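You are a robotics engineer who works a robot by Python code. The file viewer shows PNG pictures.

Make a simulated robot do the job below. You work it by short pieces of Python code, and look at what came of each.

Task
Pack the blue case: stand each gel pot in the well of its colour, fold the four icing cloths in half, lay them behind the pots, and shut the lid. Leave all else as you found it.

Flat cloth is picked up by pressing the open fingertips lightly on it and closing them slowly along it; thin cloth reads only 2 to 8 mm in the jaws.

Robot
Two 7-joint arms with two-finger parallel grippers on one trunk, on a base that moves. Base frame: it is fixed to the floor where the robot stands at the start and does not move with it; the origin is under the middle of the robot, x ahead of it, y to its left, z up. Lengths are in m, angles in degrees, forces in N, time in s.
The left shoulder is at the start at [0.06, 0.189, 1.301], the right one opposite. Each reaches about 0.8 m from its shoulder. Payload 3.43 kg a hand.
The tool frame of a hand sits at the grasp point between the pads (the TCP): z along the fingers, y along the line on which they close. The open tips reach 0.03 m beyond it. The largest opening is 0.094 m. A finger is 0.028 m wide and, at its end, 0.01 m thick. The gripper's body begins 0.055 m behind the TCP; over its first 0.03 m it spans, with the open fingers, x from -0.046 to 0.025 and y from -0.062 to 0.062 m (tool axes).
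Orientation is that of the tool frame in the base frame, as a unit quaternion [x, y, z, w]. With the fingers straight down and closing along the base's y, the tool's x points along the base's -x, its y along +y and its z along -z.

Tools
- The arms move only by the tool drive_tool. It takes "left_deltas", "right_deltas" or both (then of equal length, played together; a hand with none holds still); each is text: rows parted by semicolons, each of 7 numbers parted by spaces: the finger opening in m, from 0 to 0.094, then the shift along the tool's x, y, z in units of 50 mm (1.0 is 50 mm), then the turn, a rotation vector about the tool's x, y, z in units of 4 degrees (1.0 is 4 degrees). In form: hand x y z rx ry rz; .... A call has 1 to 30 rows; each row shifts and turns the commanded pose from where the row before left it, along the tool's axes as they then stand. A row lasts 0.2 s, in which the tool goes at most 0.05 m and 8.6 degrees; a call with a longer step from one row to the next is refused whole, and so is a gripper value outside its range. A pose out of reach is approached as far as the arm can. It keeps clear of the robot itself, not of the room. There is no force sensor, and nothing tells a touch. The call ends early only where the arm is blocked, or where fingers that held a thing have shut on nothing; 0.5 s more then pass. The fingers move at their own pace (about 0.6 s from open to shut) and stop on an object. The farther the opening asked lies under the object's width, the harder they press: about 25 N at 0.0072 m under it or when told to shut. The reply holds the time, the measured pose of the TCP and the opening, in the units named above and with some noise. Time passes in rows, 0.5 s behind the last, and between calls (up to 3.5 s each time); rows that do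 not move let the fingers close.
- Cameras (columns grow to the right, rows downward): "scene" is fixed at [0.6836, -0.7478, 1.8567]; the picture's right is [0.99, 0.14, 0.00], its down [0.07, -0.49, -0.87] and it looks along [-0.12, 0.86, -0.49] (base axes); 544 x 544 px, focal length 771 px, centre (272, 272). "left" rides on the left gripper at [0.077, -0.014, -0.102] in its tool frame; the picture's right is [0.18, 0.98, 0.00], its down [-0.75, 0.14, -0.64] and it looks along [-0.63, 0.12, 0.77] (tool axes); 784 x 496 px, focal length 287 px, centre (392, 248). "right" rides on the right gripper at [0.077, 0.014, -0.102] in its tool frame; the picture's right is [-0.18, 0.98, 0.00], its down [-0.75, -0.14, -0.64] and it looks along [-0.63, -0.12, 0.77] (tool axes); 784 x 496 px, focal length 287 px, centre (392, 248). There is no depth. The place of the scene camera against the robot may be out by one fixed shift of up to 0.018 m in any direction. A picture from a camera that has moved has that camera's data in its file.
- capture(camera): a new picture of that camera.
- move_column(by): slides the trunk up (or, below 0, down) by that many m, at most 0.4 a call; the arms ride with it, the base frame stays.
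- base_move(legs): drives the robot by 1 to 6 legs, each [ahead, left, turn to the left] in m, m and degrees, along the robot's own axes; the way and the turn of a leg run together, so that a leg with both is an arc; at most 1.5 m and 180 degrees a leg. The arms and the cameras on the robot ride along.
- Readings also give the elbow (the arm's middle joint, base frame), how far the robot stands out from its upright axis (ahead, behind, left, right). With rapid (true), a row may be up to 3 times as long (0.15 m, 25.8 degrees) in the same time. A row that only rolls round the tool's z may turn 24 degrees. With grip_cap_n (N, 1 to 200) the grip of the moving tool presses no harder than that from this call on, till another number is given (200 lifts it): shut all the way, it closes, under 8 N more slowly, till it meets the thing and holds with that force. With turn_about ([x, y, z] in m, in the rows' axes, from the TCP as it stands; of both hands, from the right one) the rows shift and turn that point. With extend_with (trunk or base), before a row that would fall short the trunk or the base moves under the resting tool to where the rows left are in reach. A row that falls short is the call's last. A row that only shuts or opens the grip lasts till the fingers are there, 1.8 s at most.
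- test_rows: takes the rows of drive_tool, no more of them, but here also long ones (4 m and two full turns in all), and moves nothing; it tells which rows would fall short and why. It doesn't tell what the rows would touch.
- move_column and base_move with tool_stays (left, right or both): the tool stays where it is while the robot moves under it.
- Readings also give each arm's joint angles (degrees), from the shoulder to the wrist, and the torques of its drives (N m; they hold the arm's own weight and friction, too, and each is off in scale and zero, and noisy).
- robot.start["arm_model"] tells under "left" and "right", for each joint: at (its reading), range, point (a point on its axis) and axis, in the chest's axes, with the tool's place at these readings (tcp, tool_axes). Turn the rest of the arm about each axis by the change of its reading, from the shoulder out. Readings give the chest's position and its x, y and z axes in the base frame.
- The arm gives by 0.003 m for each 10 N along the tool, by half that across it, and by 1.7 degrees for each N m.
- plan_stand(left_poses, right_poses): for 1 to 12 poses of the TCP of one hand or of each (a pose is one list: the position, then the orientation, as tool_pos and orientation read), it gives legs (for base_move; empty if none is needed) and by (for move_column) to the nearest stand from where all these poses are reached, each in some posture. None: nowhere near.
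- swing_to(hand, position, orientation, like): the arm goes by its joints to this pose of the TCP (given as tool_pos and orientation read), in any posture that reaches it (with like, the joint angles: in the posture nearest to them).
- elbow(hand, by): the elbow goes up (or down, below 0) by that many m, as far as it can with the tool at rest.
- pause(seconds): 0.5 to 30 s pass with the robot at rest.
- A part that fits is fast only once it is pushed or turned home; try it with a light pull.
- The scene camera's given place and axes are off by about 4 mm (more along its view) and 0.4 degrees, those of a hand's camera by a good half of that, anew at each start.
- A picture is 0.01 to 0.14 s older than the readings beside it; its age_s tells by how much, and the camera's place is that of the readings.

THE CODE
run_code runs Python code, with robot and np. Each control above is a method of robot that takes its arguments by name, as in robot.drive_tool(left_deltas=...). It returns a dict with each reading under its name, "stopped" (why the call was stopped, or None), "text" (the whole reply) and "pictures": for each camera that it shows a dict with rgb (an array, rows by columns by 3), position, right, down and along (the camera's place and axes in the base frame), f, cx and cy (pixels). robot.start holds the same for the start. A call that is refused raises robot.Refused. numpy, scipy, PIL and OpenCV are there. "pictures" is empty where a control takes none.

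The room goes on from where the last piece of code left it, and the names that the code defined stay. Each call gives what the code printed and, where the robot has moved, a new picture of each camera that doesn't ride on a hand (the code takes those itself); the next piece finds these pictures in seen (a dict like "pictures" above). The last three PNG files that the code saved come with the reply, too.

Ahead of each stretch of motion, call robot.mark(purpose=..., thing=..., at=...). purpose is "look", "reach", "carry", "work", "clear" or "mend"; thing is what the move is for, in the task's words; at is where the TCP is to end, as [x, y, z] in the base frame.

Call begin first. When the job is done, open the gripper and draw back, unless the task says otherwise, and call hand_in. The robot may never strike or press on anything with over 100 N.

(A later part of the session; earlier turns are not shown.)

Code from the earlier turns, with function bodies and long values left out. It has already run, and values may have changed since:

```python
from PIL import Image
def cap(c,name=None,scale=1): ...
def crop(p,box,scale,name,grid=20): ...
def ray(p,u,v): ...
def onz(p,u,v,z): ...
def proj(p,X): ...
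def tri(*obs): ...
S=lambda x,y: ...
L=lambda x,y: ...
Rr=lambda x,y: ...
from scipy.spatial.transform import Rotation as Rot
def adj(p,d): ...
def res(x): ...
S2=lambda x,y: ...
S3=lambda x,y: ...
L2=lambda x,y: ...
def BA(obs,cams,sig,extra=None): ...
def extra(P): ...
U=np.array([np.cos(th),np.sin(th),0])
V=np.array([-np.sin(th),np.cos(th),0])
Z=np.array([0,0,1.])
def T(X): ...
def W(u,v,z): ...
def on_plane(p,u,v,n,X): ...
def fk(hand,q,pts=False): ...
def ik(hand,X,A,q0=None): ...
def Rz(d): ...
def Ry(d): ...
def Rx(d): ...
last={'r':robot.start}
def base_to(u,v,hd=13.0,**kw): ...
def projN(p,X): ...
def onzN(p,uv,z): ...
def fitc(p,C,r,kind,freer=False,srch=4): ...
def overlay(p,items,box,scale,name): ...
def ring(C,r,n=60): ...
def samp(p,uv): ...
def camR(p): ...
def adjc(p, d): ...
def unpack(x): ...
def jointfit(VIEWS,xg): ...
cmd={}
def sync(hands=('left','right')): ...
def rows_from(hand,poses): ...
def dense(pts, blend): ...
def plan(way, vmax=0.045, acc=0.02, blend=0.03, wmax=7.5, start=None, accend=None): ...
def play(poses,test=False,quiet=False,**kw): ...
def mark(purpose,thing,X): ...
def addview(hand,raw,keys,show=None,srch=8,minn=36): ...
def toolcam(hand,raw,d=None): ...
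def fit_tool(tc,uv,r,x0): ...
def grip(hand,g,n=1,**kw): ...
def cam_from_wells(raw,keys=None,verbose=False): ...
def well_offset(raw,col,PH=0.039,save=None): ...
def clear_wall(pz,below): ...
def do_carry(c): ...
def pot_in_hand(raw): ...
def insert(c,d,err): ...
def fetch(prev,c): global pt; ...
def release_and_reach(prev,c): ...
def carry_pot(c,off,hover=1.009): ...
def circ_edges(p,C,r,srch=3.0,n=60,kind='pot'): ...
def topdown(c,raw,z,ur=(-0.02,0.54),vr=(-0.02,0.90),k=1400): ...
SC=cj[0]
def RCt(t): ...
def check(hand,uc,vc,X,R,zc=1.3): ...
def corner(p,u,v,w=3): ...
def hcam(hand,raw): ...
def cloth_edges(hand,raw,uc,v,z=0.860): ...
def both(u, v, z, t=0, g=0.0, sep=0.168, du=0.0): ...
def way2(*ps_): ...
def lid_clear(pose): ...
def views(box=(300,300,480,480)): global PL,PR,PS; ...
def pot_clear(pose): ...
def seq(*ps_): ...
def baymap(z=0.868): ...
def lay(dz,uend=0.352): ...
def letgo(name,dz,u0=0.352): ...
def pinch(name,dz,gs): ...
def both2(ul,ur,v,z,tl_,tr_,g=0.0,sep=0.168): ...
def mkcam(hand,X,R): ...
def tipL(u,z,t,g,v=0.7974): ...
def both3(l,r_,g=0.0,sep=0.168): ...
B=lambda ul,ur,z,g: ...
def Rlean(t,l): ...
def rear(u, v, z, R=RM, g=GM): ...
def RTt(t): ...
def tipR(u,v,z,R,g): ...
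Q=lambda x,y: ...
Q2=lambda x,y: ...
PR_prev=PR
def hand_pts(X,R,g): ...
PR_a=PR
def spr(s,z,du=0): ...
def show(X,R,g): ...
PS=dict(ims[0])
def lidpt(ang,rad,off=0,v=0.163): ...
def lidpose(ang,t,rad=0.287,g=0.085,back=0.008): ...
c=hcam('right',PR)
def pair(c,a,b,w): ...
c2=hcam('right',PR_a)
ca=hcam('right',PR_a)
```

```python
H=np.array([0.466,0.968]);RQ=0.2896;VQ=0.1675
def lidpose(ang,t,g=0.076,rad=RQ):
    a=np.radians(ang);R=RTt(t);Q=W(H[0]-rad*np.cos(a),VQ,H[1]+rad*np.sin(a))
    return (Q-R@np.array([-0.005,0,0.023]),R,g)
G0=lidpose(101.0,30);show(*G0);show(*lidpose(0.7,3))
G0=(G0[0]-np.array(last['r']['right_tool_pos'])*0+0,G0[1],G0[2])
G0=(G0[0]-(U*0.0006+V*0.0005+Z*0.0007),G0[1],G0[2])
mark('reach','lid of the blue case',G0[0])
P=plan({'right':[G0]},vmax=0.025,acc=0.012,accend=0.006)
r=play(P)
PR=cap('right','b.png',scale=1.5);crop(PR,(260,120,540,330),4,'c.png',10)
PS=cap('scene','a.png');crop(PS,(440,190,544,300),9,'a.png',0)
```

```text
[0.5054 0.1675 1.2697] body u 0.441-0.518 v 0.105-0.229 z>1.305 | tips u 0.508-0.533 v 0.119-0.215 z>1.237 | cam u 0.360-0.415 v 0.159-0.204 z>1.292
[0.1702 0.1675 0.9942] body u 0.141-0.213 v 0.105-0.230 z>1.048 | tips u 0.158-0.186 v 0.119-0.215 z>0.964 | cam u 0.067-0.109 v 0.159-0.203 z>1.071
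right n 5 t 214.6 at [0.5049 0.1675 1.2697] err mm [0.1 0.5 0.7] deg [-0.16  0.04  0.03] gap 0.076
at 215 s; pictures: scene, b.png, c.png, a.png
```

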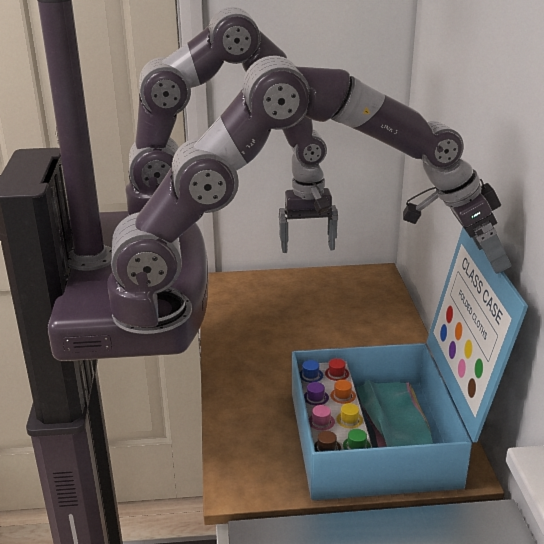

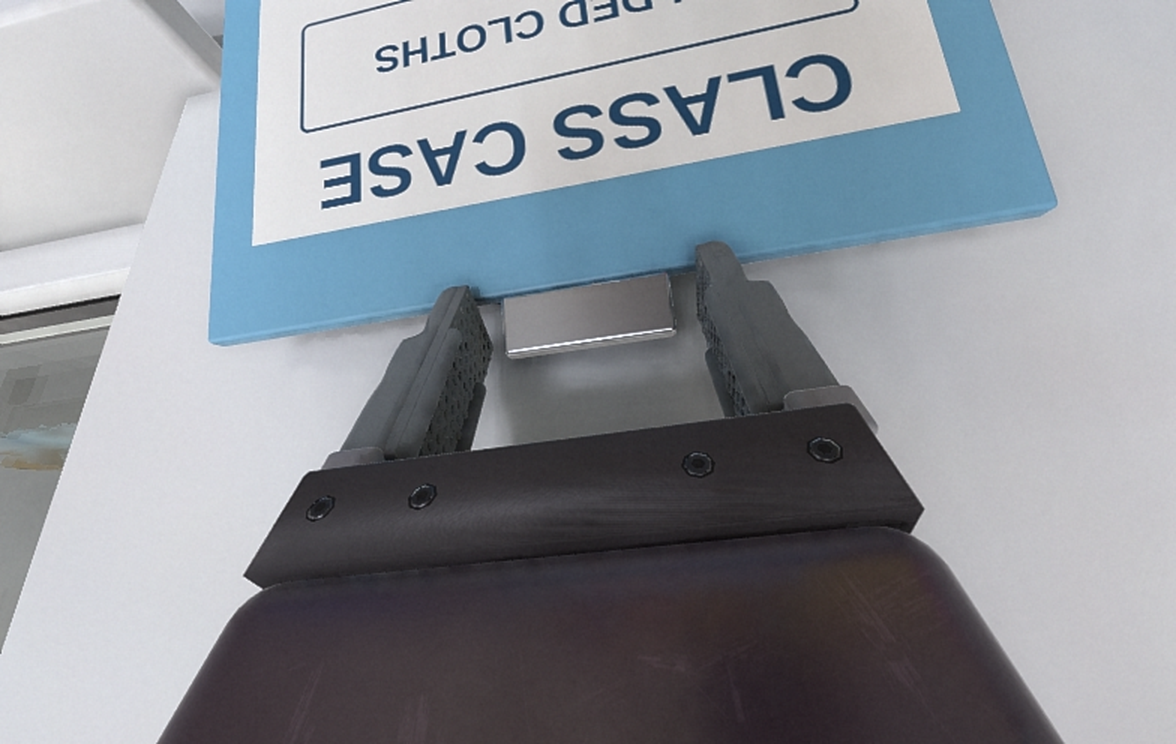

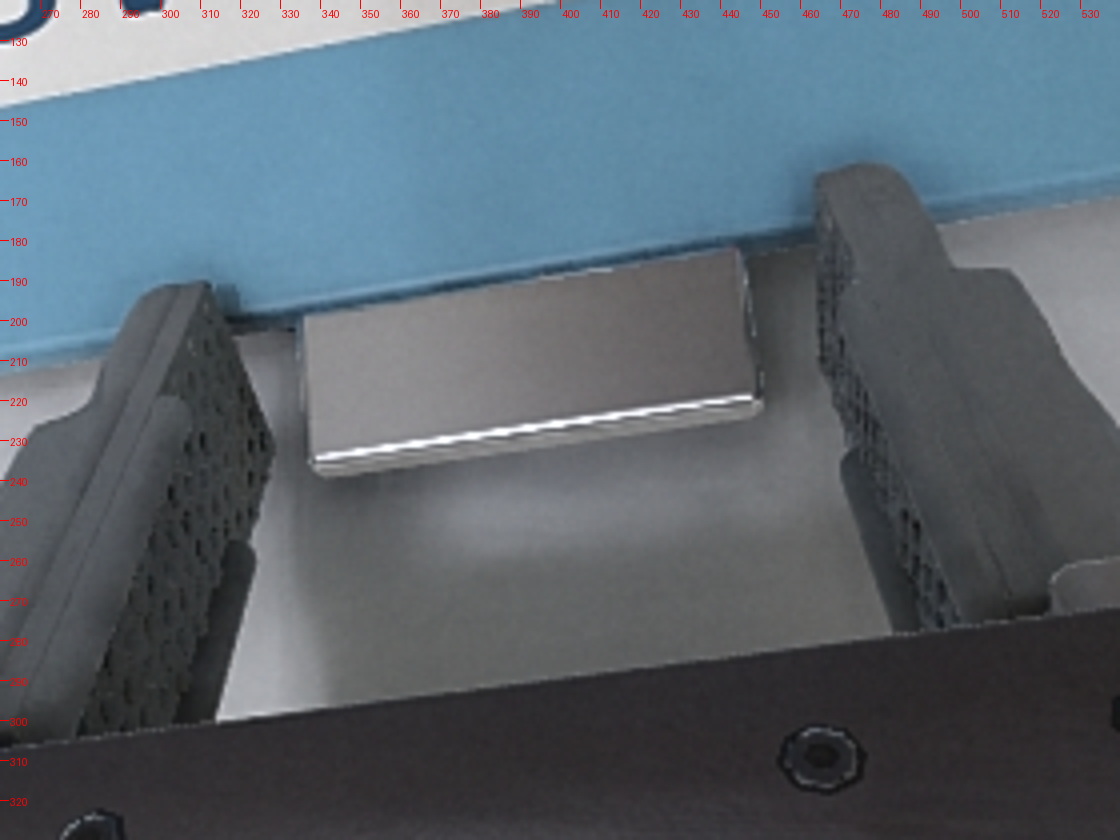

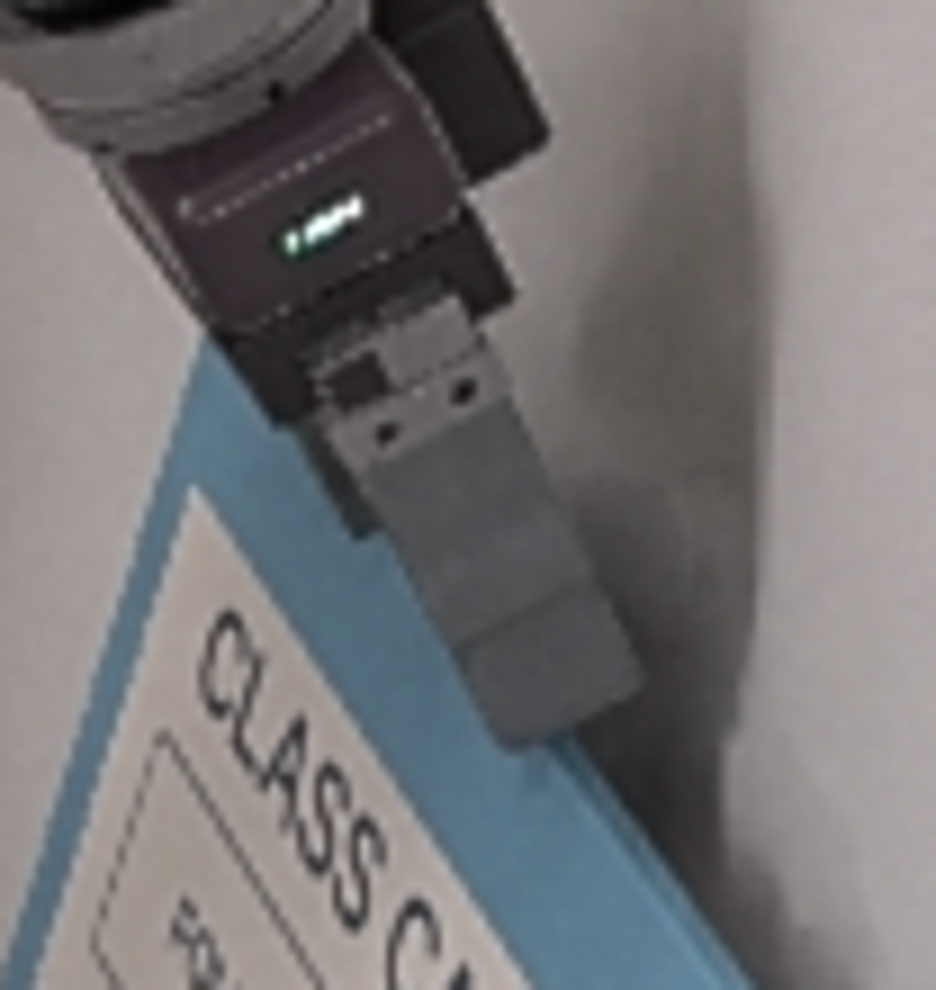

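```python
c3=hcam('right',PR)
Xm=np.array(last['r']['right_tool_pos']);Rm=Rot.from_quat(last['r']['right_orientation']).as_matrix()
for k,(a,b) in {'R top':((354.7,190.5),(337,235.5)),'L top':((444.8,175.5),(450,219)),'R base':((353.8,162),(335,199)),'L base':((440.8,147.5),(445.5,182))}.items():
    x,e=tri((c,*a),(c3,*b));print(k,T(x),'tool',Rm.T@(x-Xm),e)
for w in (0.059,0.06):
  for a,b in [((337,235.5),(450,219)),((335,199),(445.5,182))]:
    print(w,[np.round(Rm.T@(W(*x)-Xm),4) for x in pair(c3,a,b,w)])
mark('work','lid of the blue case',lidpose(0.7,3)[0])
X,R,g=cmd['right']
r=play({'right':[(X,R,0.0)]},grip_cap_n=10)
PR=cap('right','b.png',scale=1.5);crop(PR,(260,120,540,330),4,'c.png',10)
```

```text
R top [0.5204 0.1374 1.2592] tool [-0.0081 -0.0301  0.0169] [array([-0.1, -0. ]), array([0.1, 0. ])]
L top [0.5202 0.1968 1.2594] tool [-0.0081  0.0293  0.0165] [array([-0.3,  0. ]), array([ 0.4, -0. ])]
R base [0.5144 0.1391 1.2409] tool [ 0.0062 -0.0283  0.0297] [array([-0.4, -0.3]), array([0.6, 0.3])]
L base [0.5184 0.1975 1.2389] tool [0.0036 0.03   0.0333] [array([ 0., -0.]), array([ 0., -0.])]
0.059 [array([-0.0076, -0.0299,  0.0164]), array([-0.0079,  0.0291,  0.0161])]
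0.059 [array([ 0.0054, -0.0292,  0.0316]), array([0.0048, 0.0298, 0.0312])]
0.06 [array([-0.0091, -0.0307,  0.0184]), array([-0.0093,  0.0293,  0.0182])]
0.06 [array([ 0.0042, -0.0299,  0.0339]), array([0.0036, 0.03  , 0.0335])]
right n 1 t 216.0 at [0.5055 0.1671 1.27  ] err mm [0.7 0.1 1. ] deg [0.21 0.11 0.01] gap 0.06
at 216 s; pictures: scene, b.png, c.png
```

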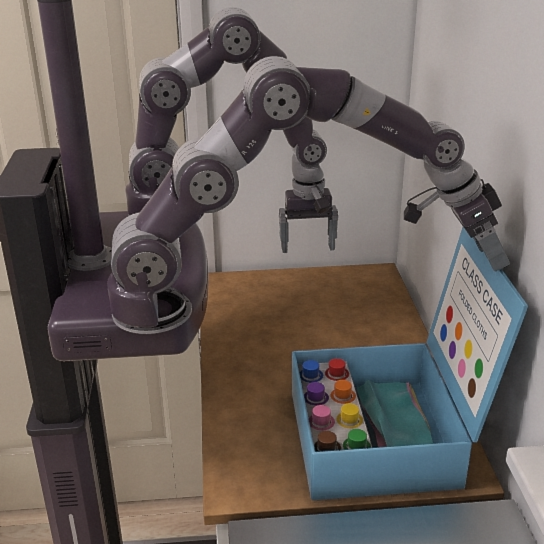

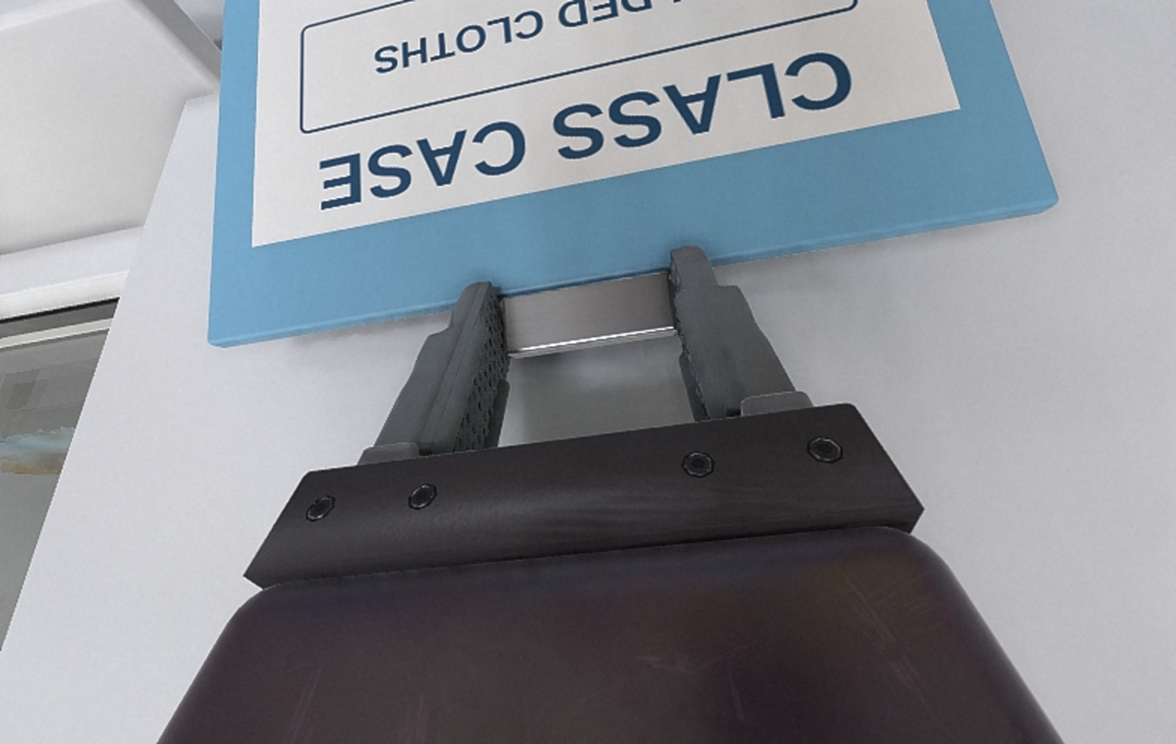

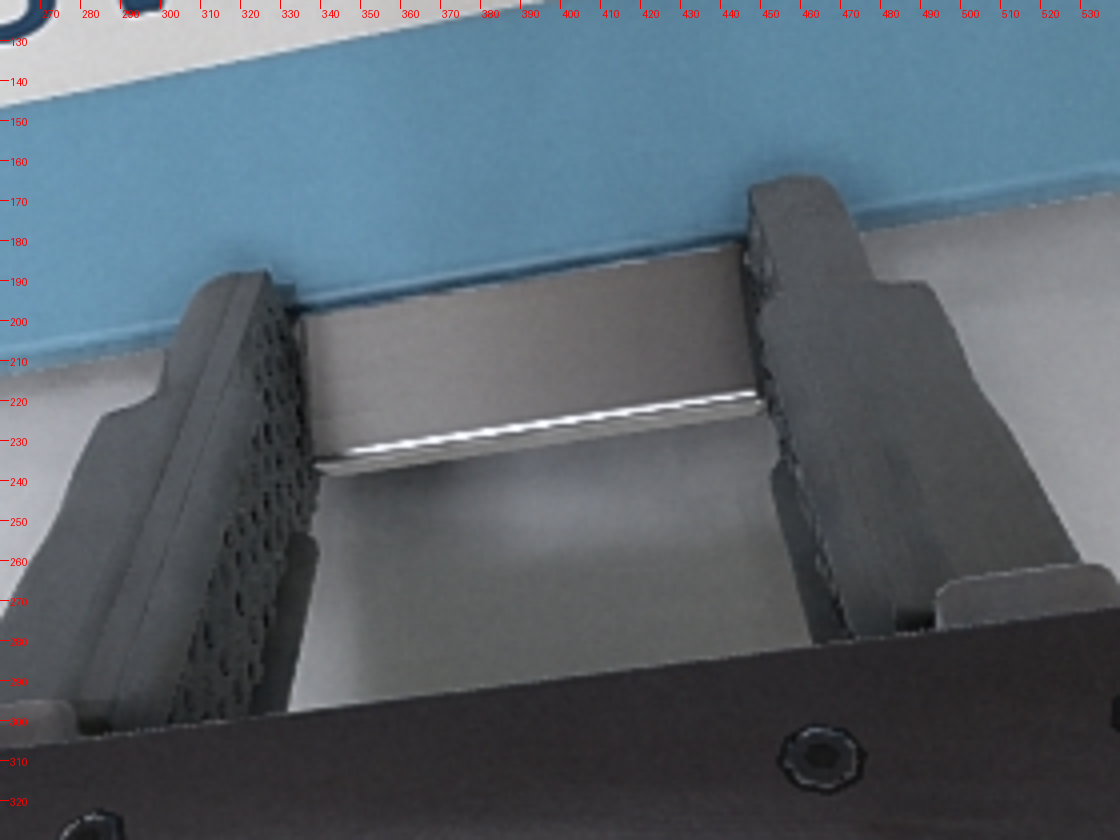

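```python
off=-(U*0.0006+V*0.0003+Z*0.0007)
def lp(a):
    X,R,g=lidpose(a,3+27*(a-0.7)/100.3,g=0.0);return (X+off*min(1,a/60),R,g)
angs=[99.5,96.5,92.5,87.5,82.5,77.5,72.5,67.5,62.5,58,55,53.5]
r=play({'right':[lp(a) for a in angs]})
PR=cap('right','b.png',scale=1.5)
PS=cap('scene','a.png',scale=2)
```

```text
right n 12 t 218.9 at [0.2808 0.1656 1.2207] err mm [-0.8 -1.7  0. ] deg [ 0.24 -0.07 -0.07] gap 0.06
at 219 s; pictures: scene, b.png, a.png
```

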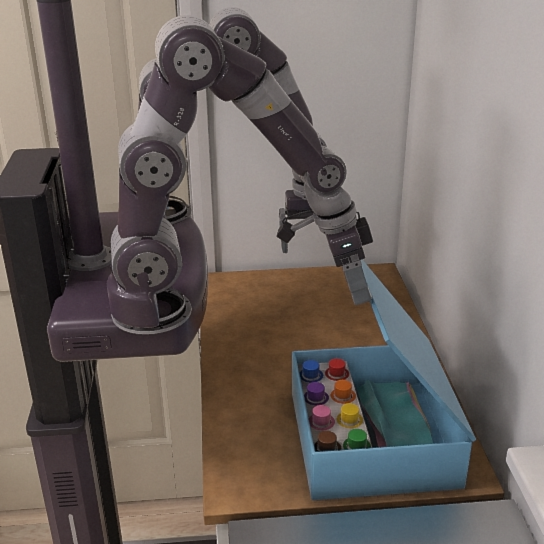

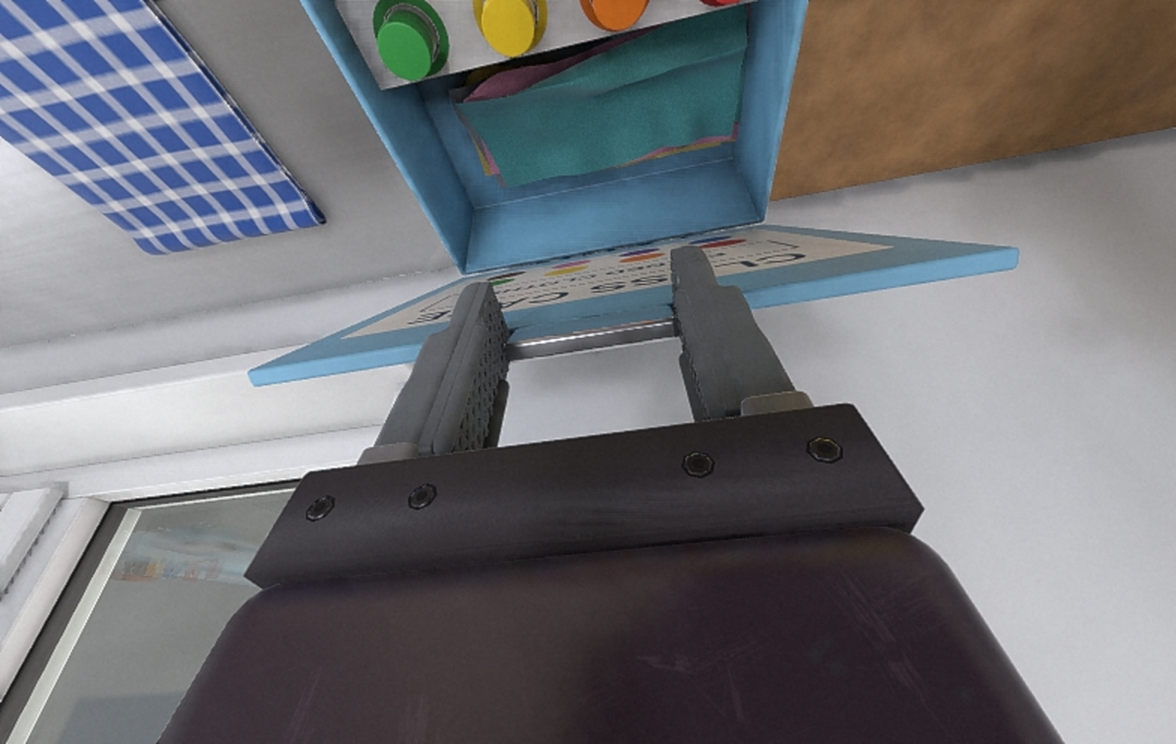

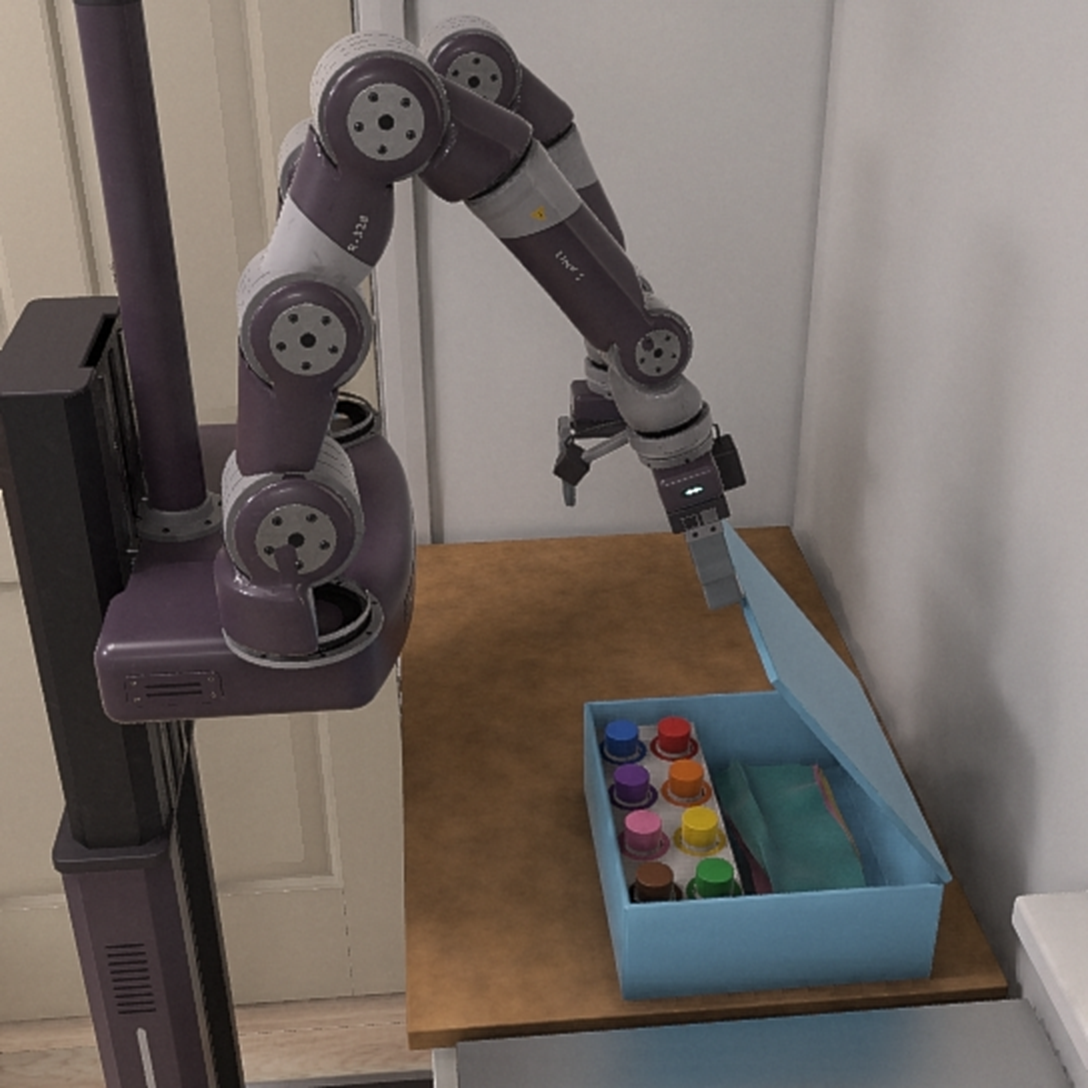

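```python
angs=[52,49,45,40,35,30,25,20,15.5,11.5,8.2,5.5,3.5,2.1,1.2,0.7]
r=play({'right':[lp(a) for a in angs]})
print(r['right_joint torques'])
PR=cap('right','b.png',scale=1.5)
PS=cap('scene','a.png');crop(PS,(270,300,500,510),5,'a.png',0)
```

```text
right n 16 t 222.4 at [0.1692 0.1655 0.994 ] err mm [-1.1 -2.  -0.2] deg [-0.13 -0.22 -0.36] gap 0.06
[-1.21, -8.0, -7.91, -2.0, -0.07, -1.1, -0.26]
at 222 s; pictures: scene, b.png, a.png
```

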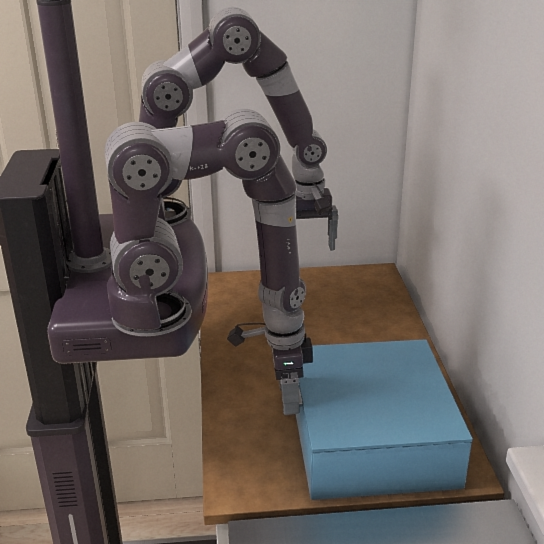

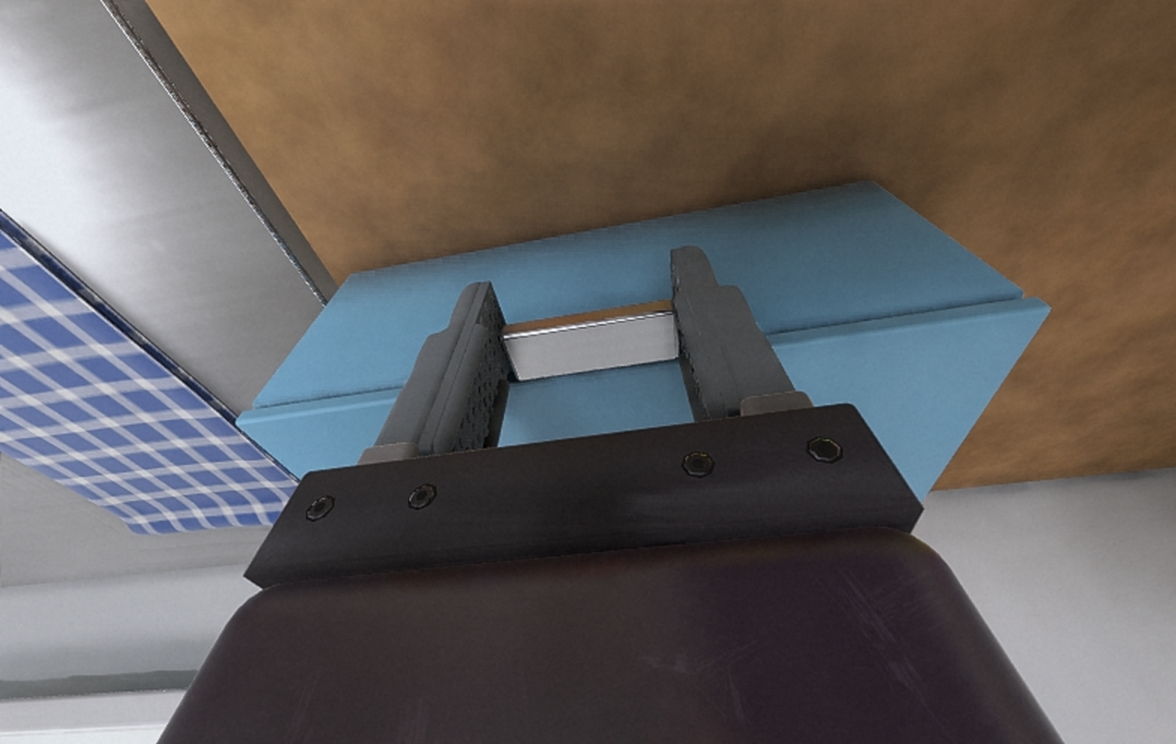

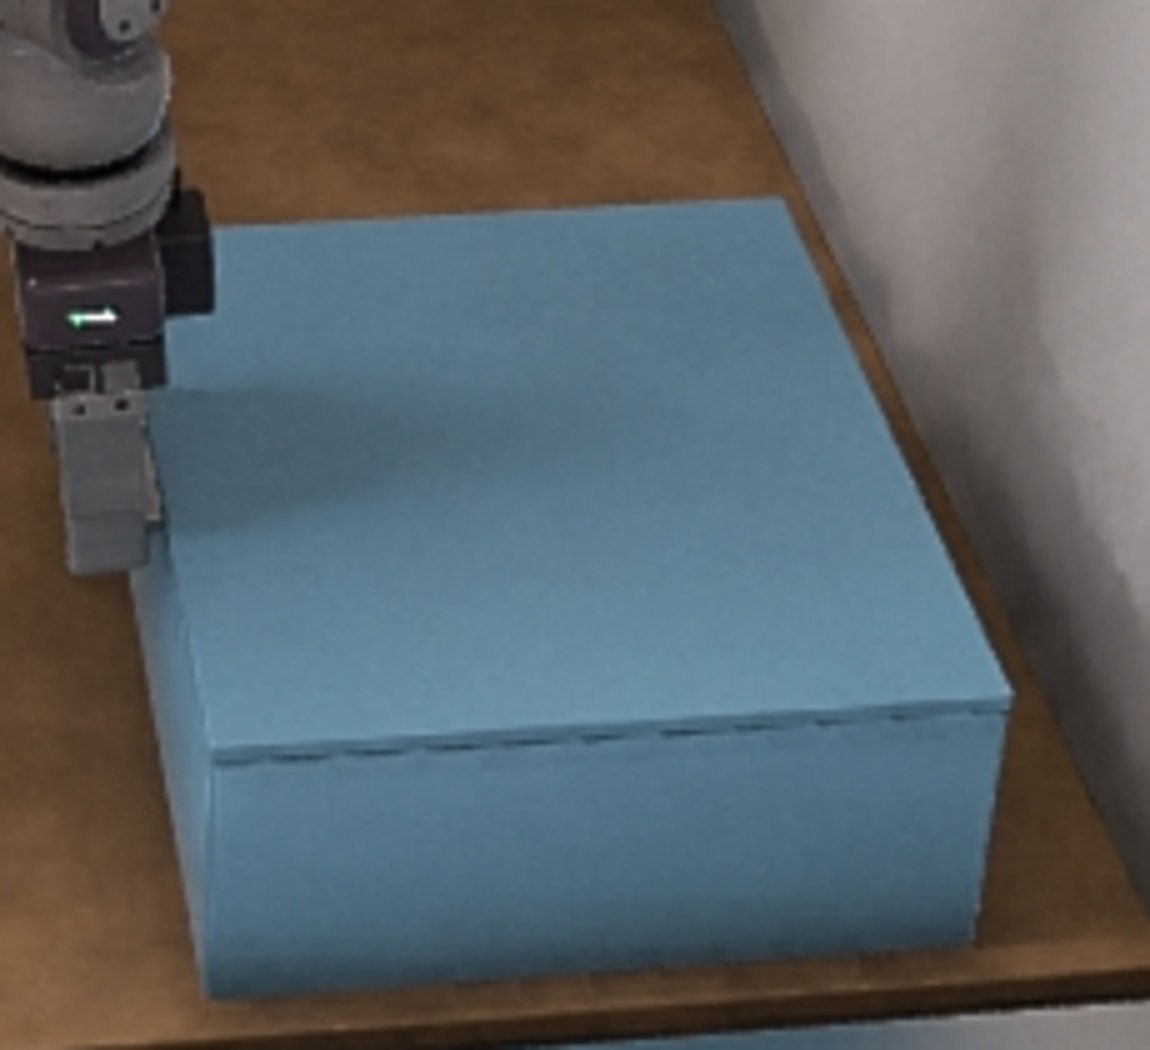

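```python
X,R,g=lp(0.35)
r=play({'right':[(X,R,0.0)]})
Xe=X+Z*0.13+U*0.01
mark('clear','lid of the blue case',Xe)
P=plan({'right':[(Xe,R,0.09)]},vmax=0.04,acc=0.012,accend=0.015,start={'right':(X,R,0.085)})
P['right']=[(X,R,0.085)]+P['right']
r=play(P)
print(r['text'])
PR=cap('right','b.png',scale=1.5)
ims=[robot.capture(camera='scene')['pictures']['scene'] for _ in range(6)]
PS=dict(ims[0]);PS['rgb']=np.mean([i['rgb'].astype(float) for i in ims],axis=0)
crop(PS,(270,300,500,510),5,'a.png',0)
im0=robot.start['pictures']['scene']['rgb'].astype('uint8')
Image.fromarray(np.hstack([im0,PS['rgb'].astype('uint8')])).resize((1632,816),Image.LANCZOS).save('d.png')
```

```text
right n 1 t 223.0 at [0.1691 0.1655 0.9924] err mm [-1.2 -2.  -0.1] deg [-0.21 -0.07 -0.38] gap 0.06
right n 7 t 225.1 at [0.1805 0.1682 1.1224] err mm [ 0.2  0.7 -0.1] deg [-0.09  0.03 -0.26] gap 0.088
time_s: 225.1
left_tool_pos: [0.5566, 0.742, 1.1092]
left_orientation: [0.783, -0.623, 0.001, 0.001]
left_finger_gap: 0.0928
left_joint angles: [4.1, 12.6, 30.2, 112.7, 0.5, 24.5, 85.6]
left_joint torques: [0.23, -9.23, -7.24, -2.8, 0.02, 0.01, 0.02]
left_elbow: [0.4171, 0.7, 1.5469]
right_tool_pos: [0.57, 0.3725, 1.1224]
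right_orientation: [-0.111, 0.994, 0.002, 0.025]
right_finger_gap: 0.088
right_joint angles: [-8.9, 20.8, -0.9, 147.9, -3.7, 9.3, 12.8]
right_joint torques: [0.27, -7.77, -4.6, -2.15, 0.04, 0.04, -0.04]
right_elbow: [0.4742, 0.336, 1.5851]
right joints allow a turn about the tool's z of: [160.0, -190.0]
trunk travel left (down, up): [-0.875, 0.115]
robot x, y, heading: [0.2411, 0.4561, 12.9]
stands out: [0.44, 0.26, 0.26, 0.26]
chest position: [0.2416, 0.4544, 1.2983]
chest axes: [[0.9749, 0.2226, -0.001], [-0.2226, 0.9749, -0.0002], [0.001, 0.0004, 1.0]]
at 225 s; pictures: scene, b.png, a.png, d.png
```

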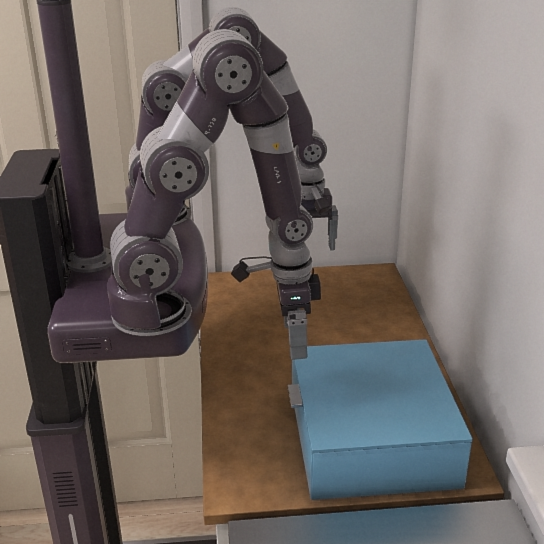

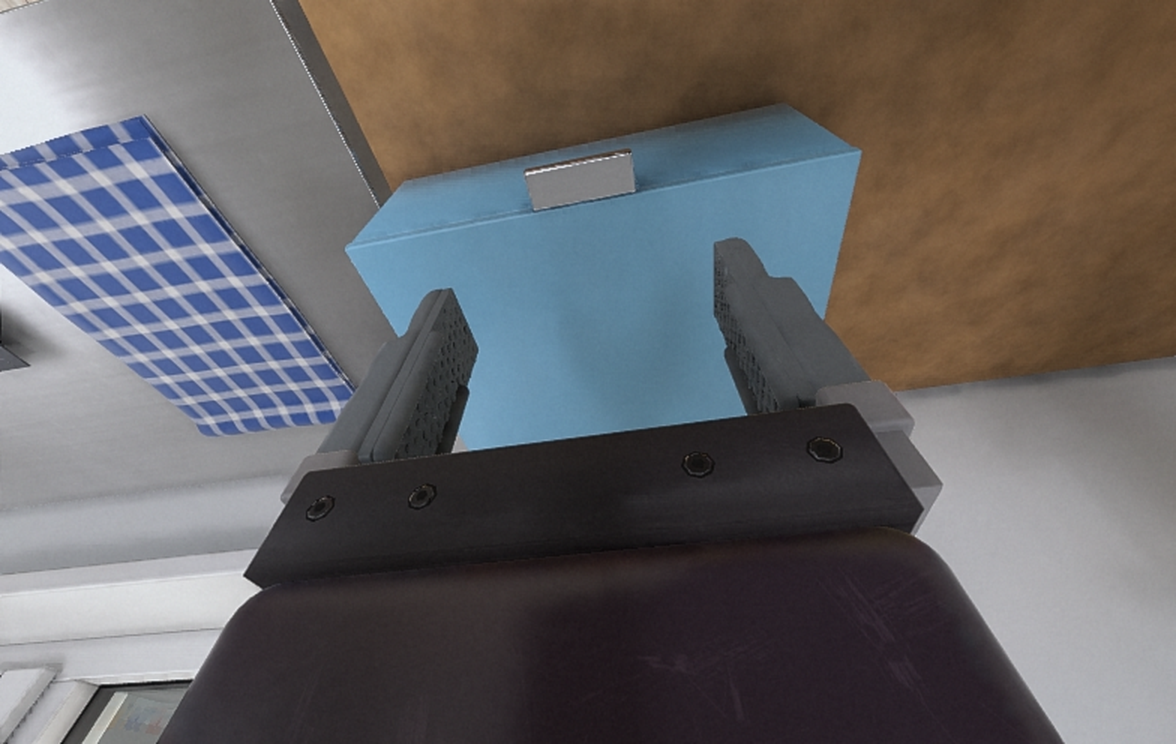

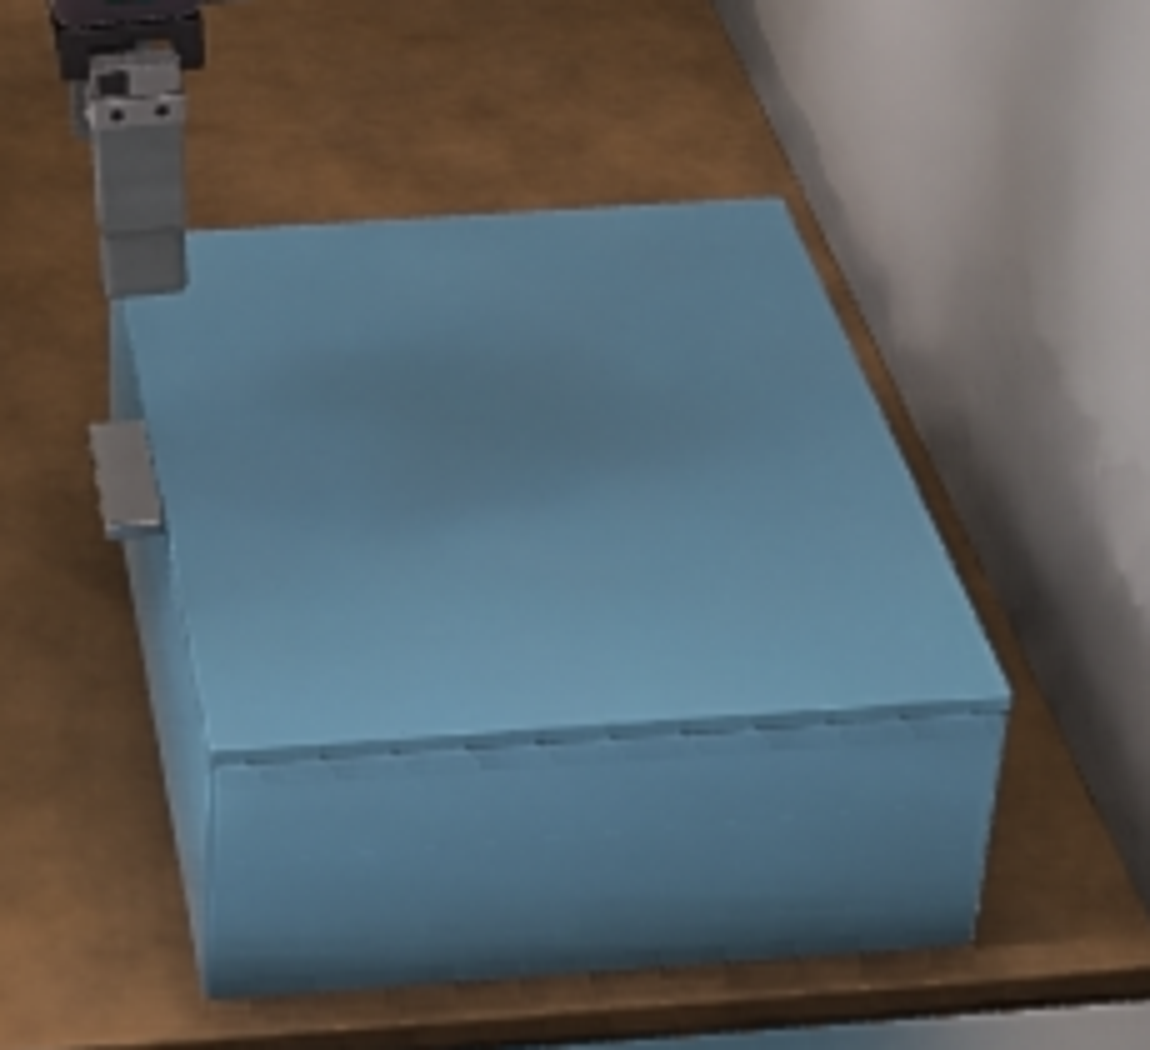

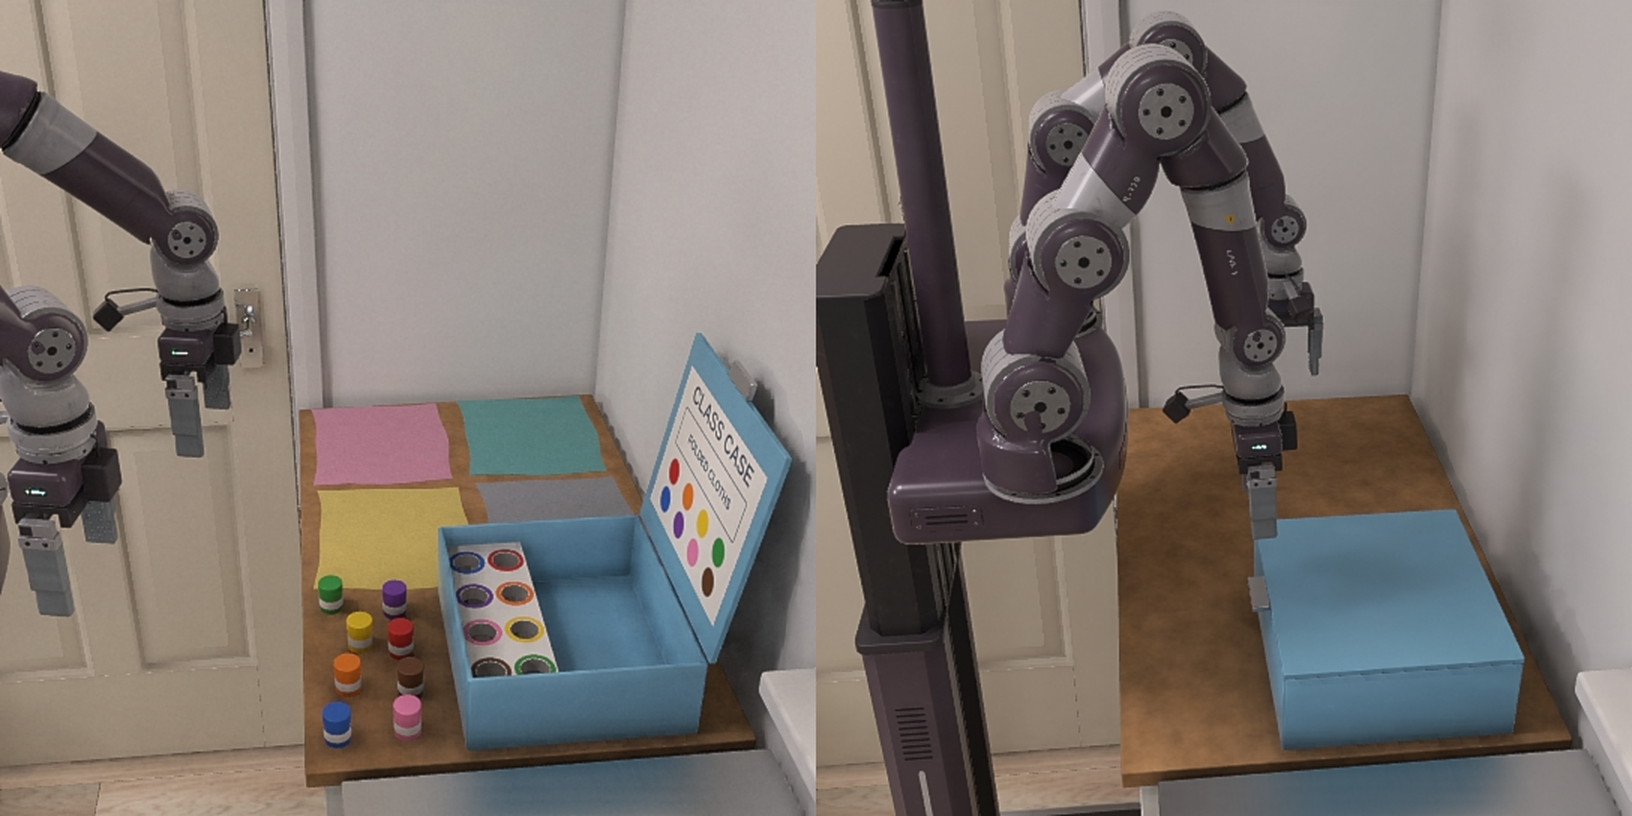

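Request:
hand_in()

```text
Handed in.
```

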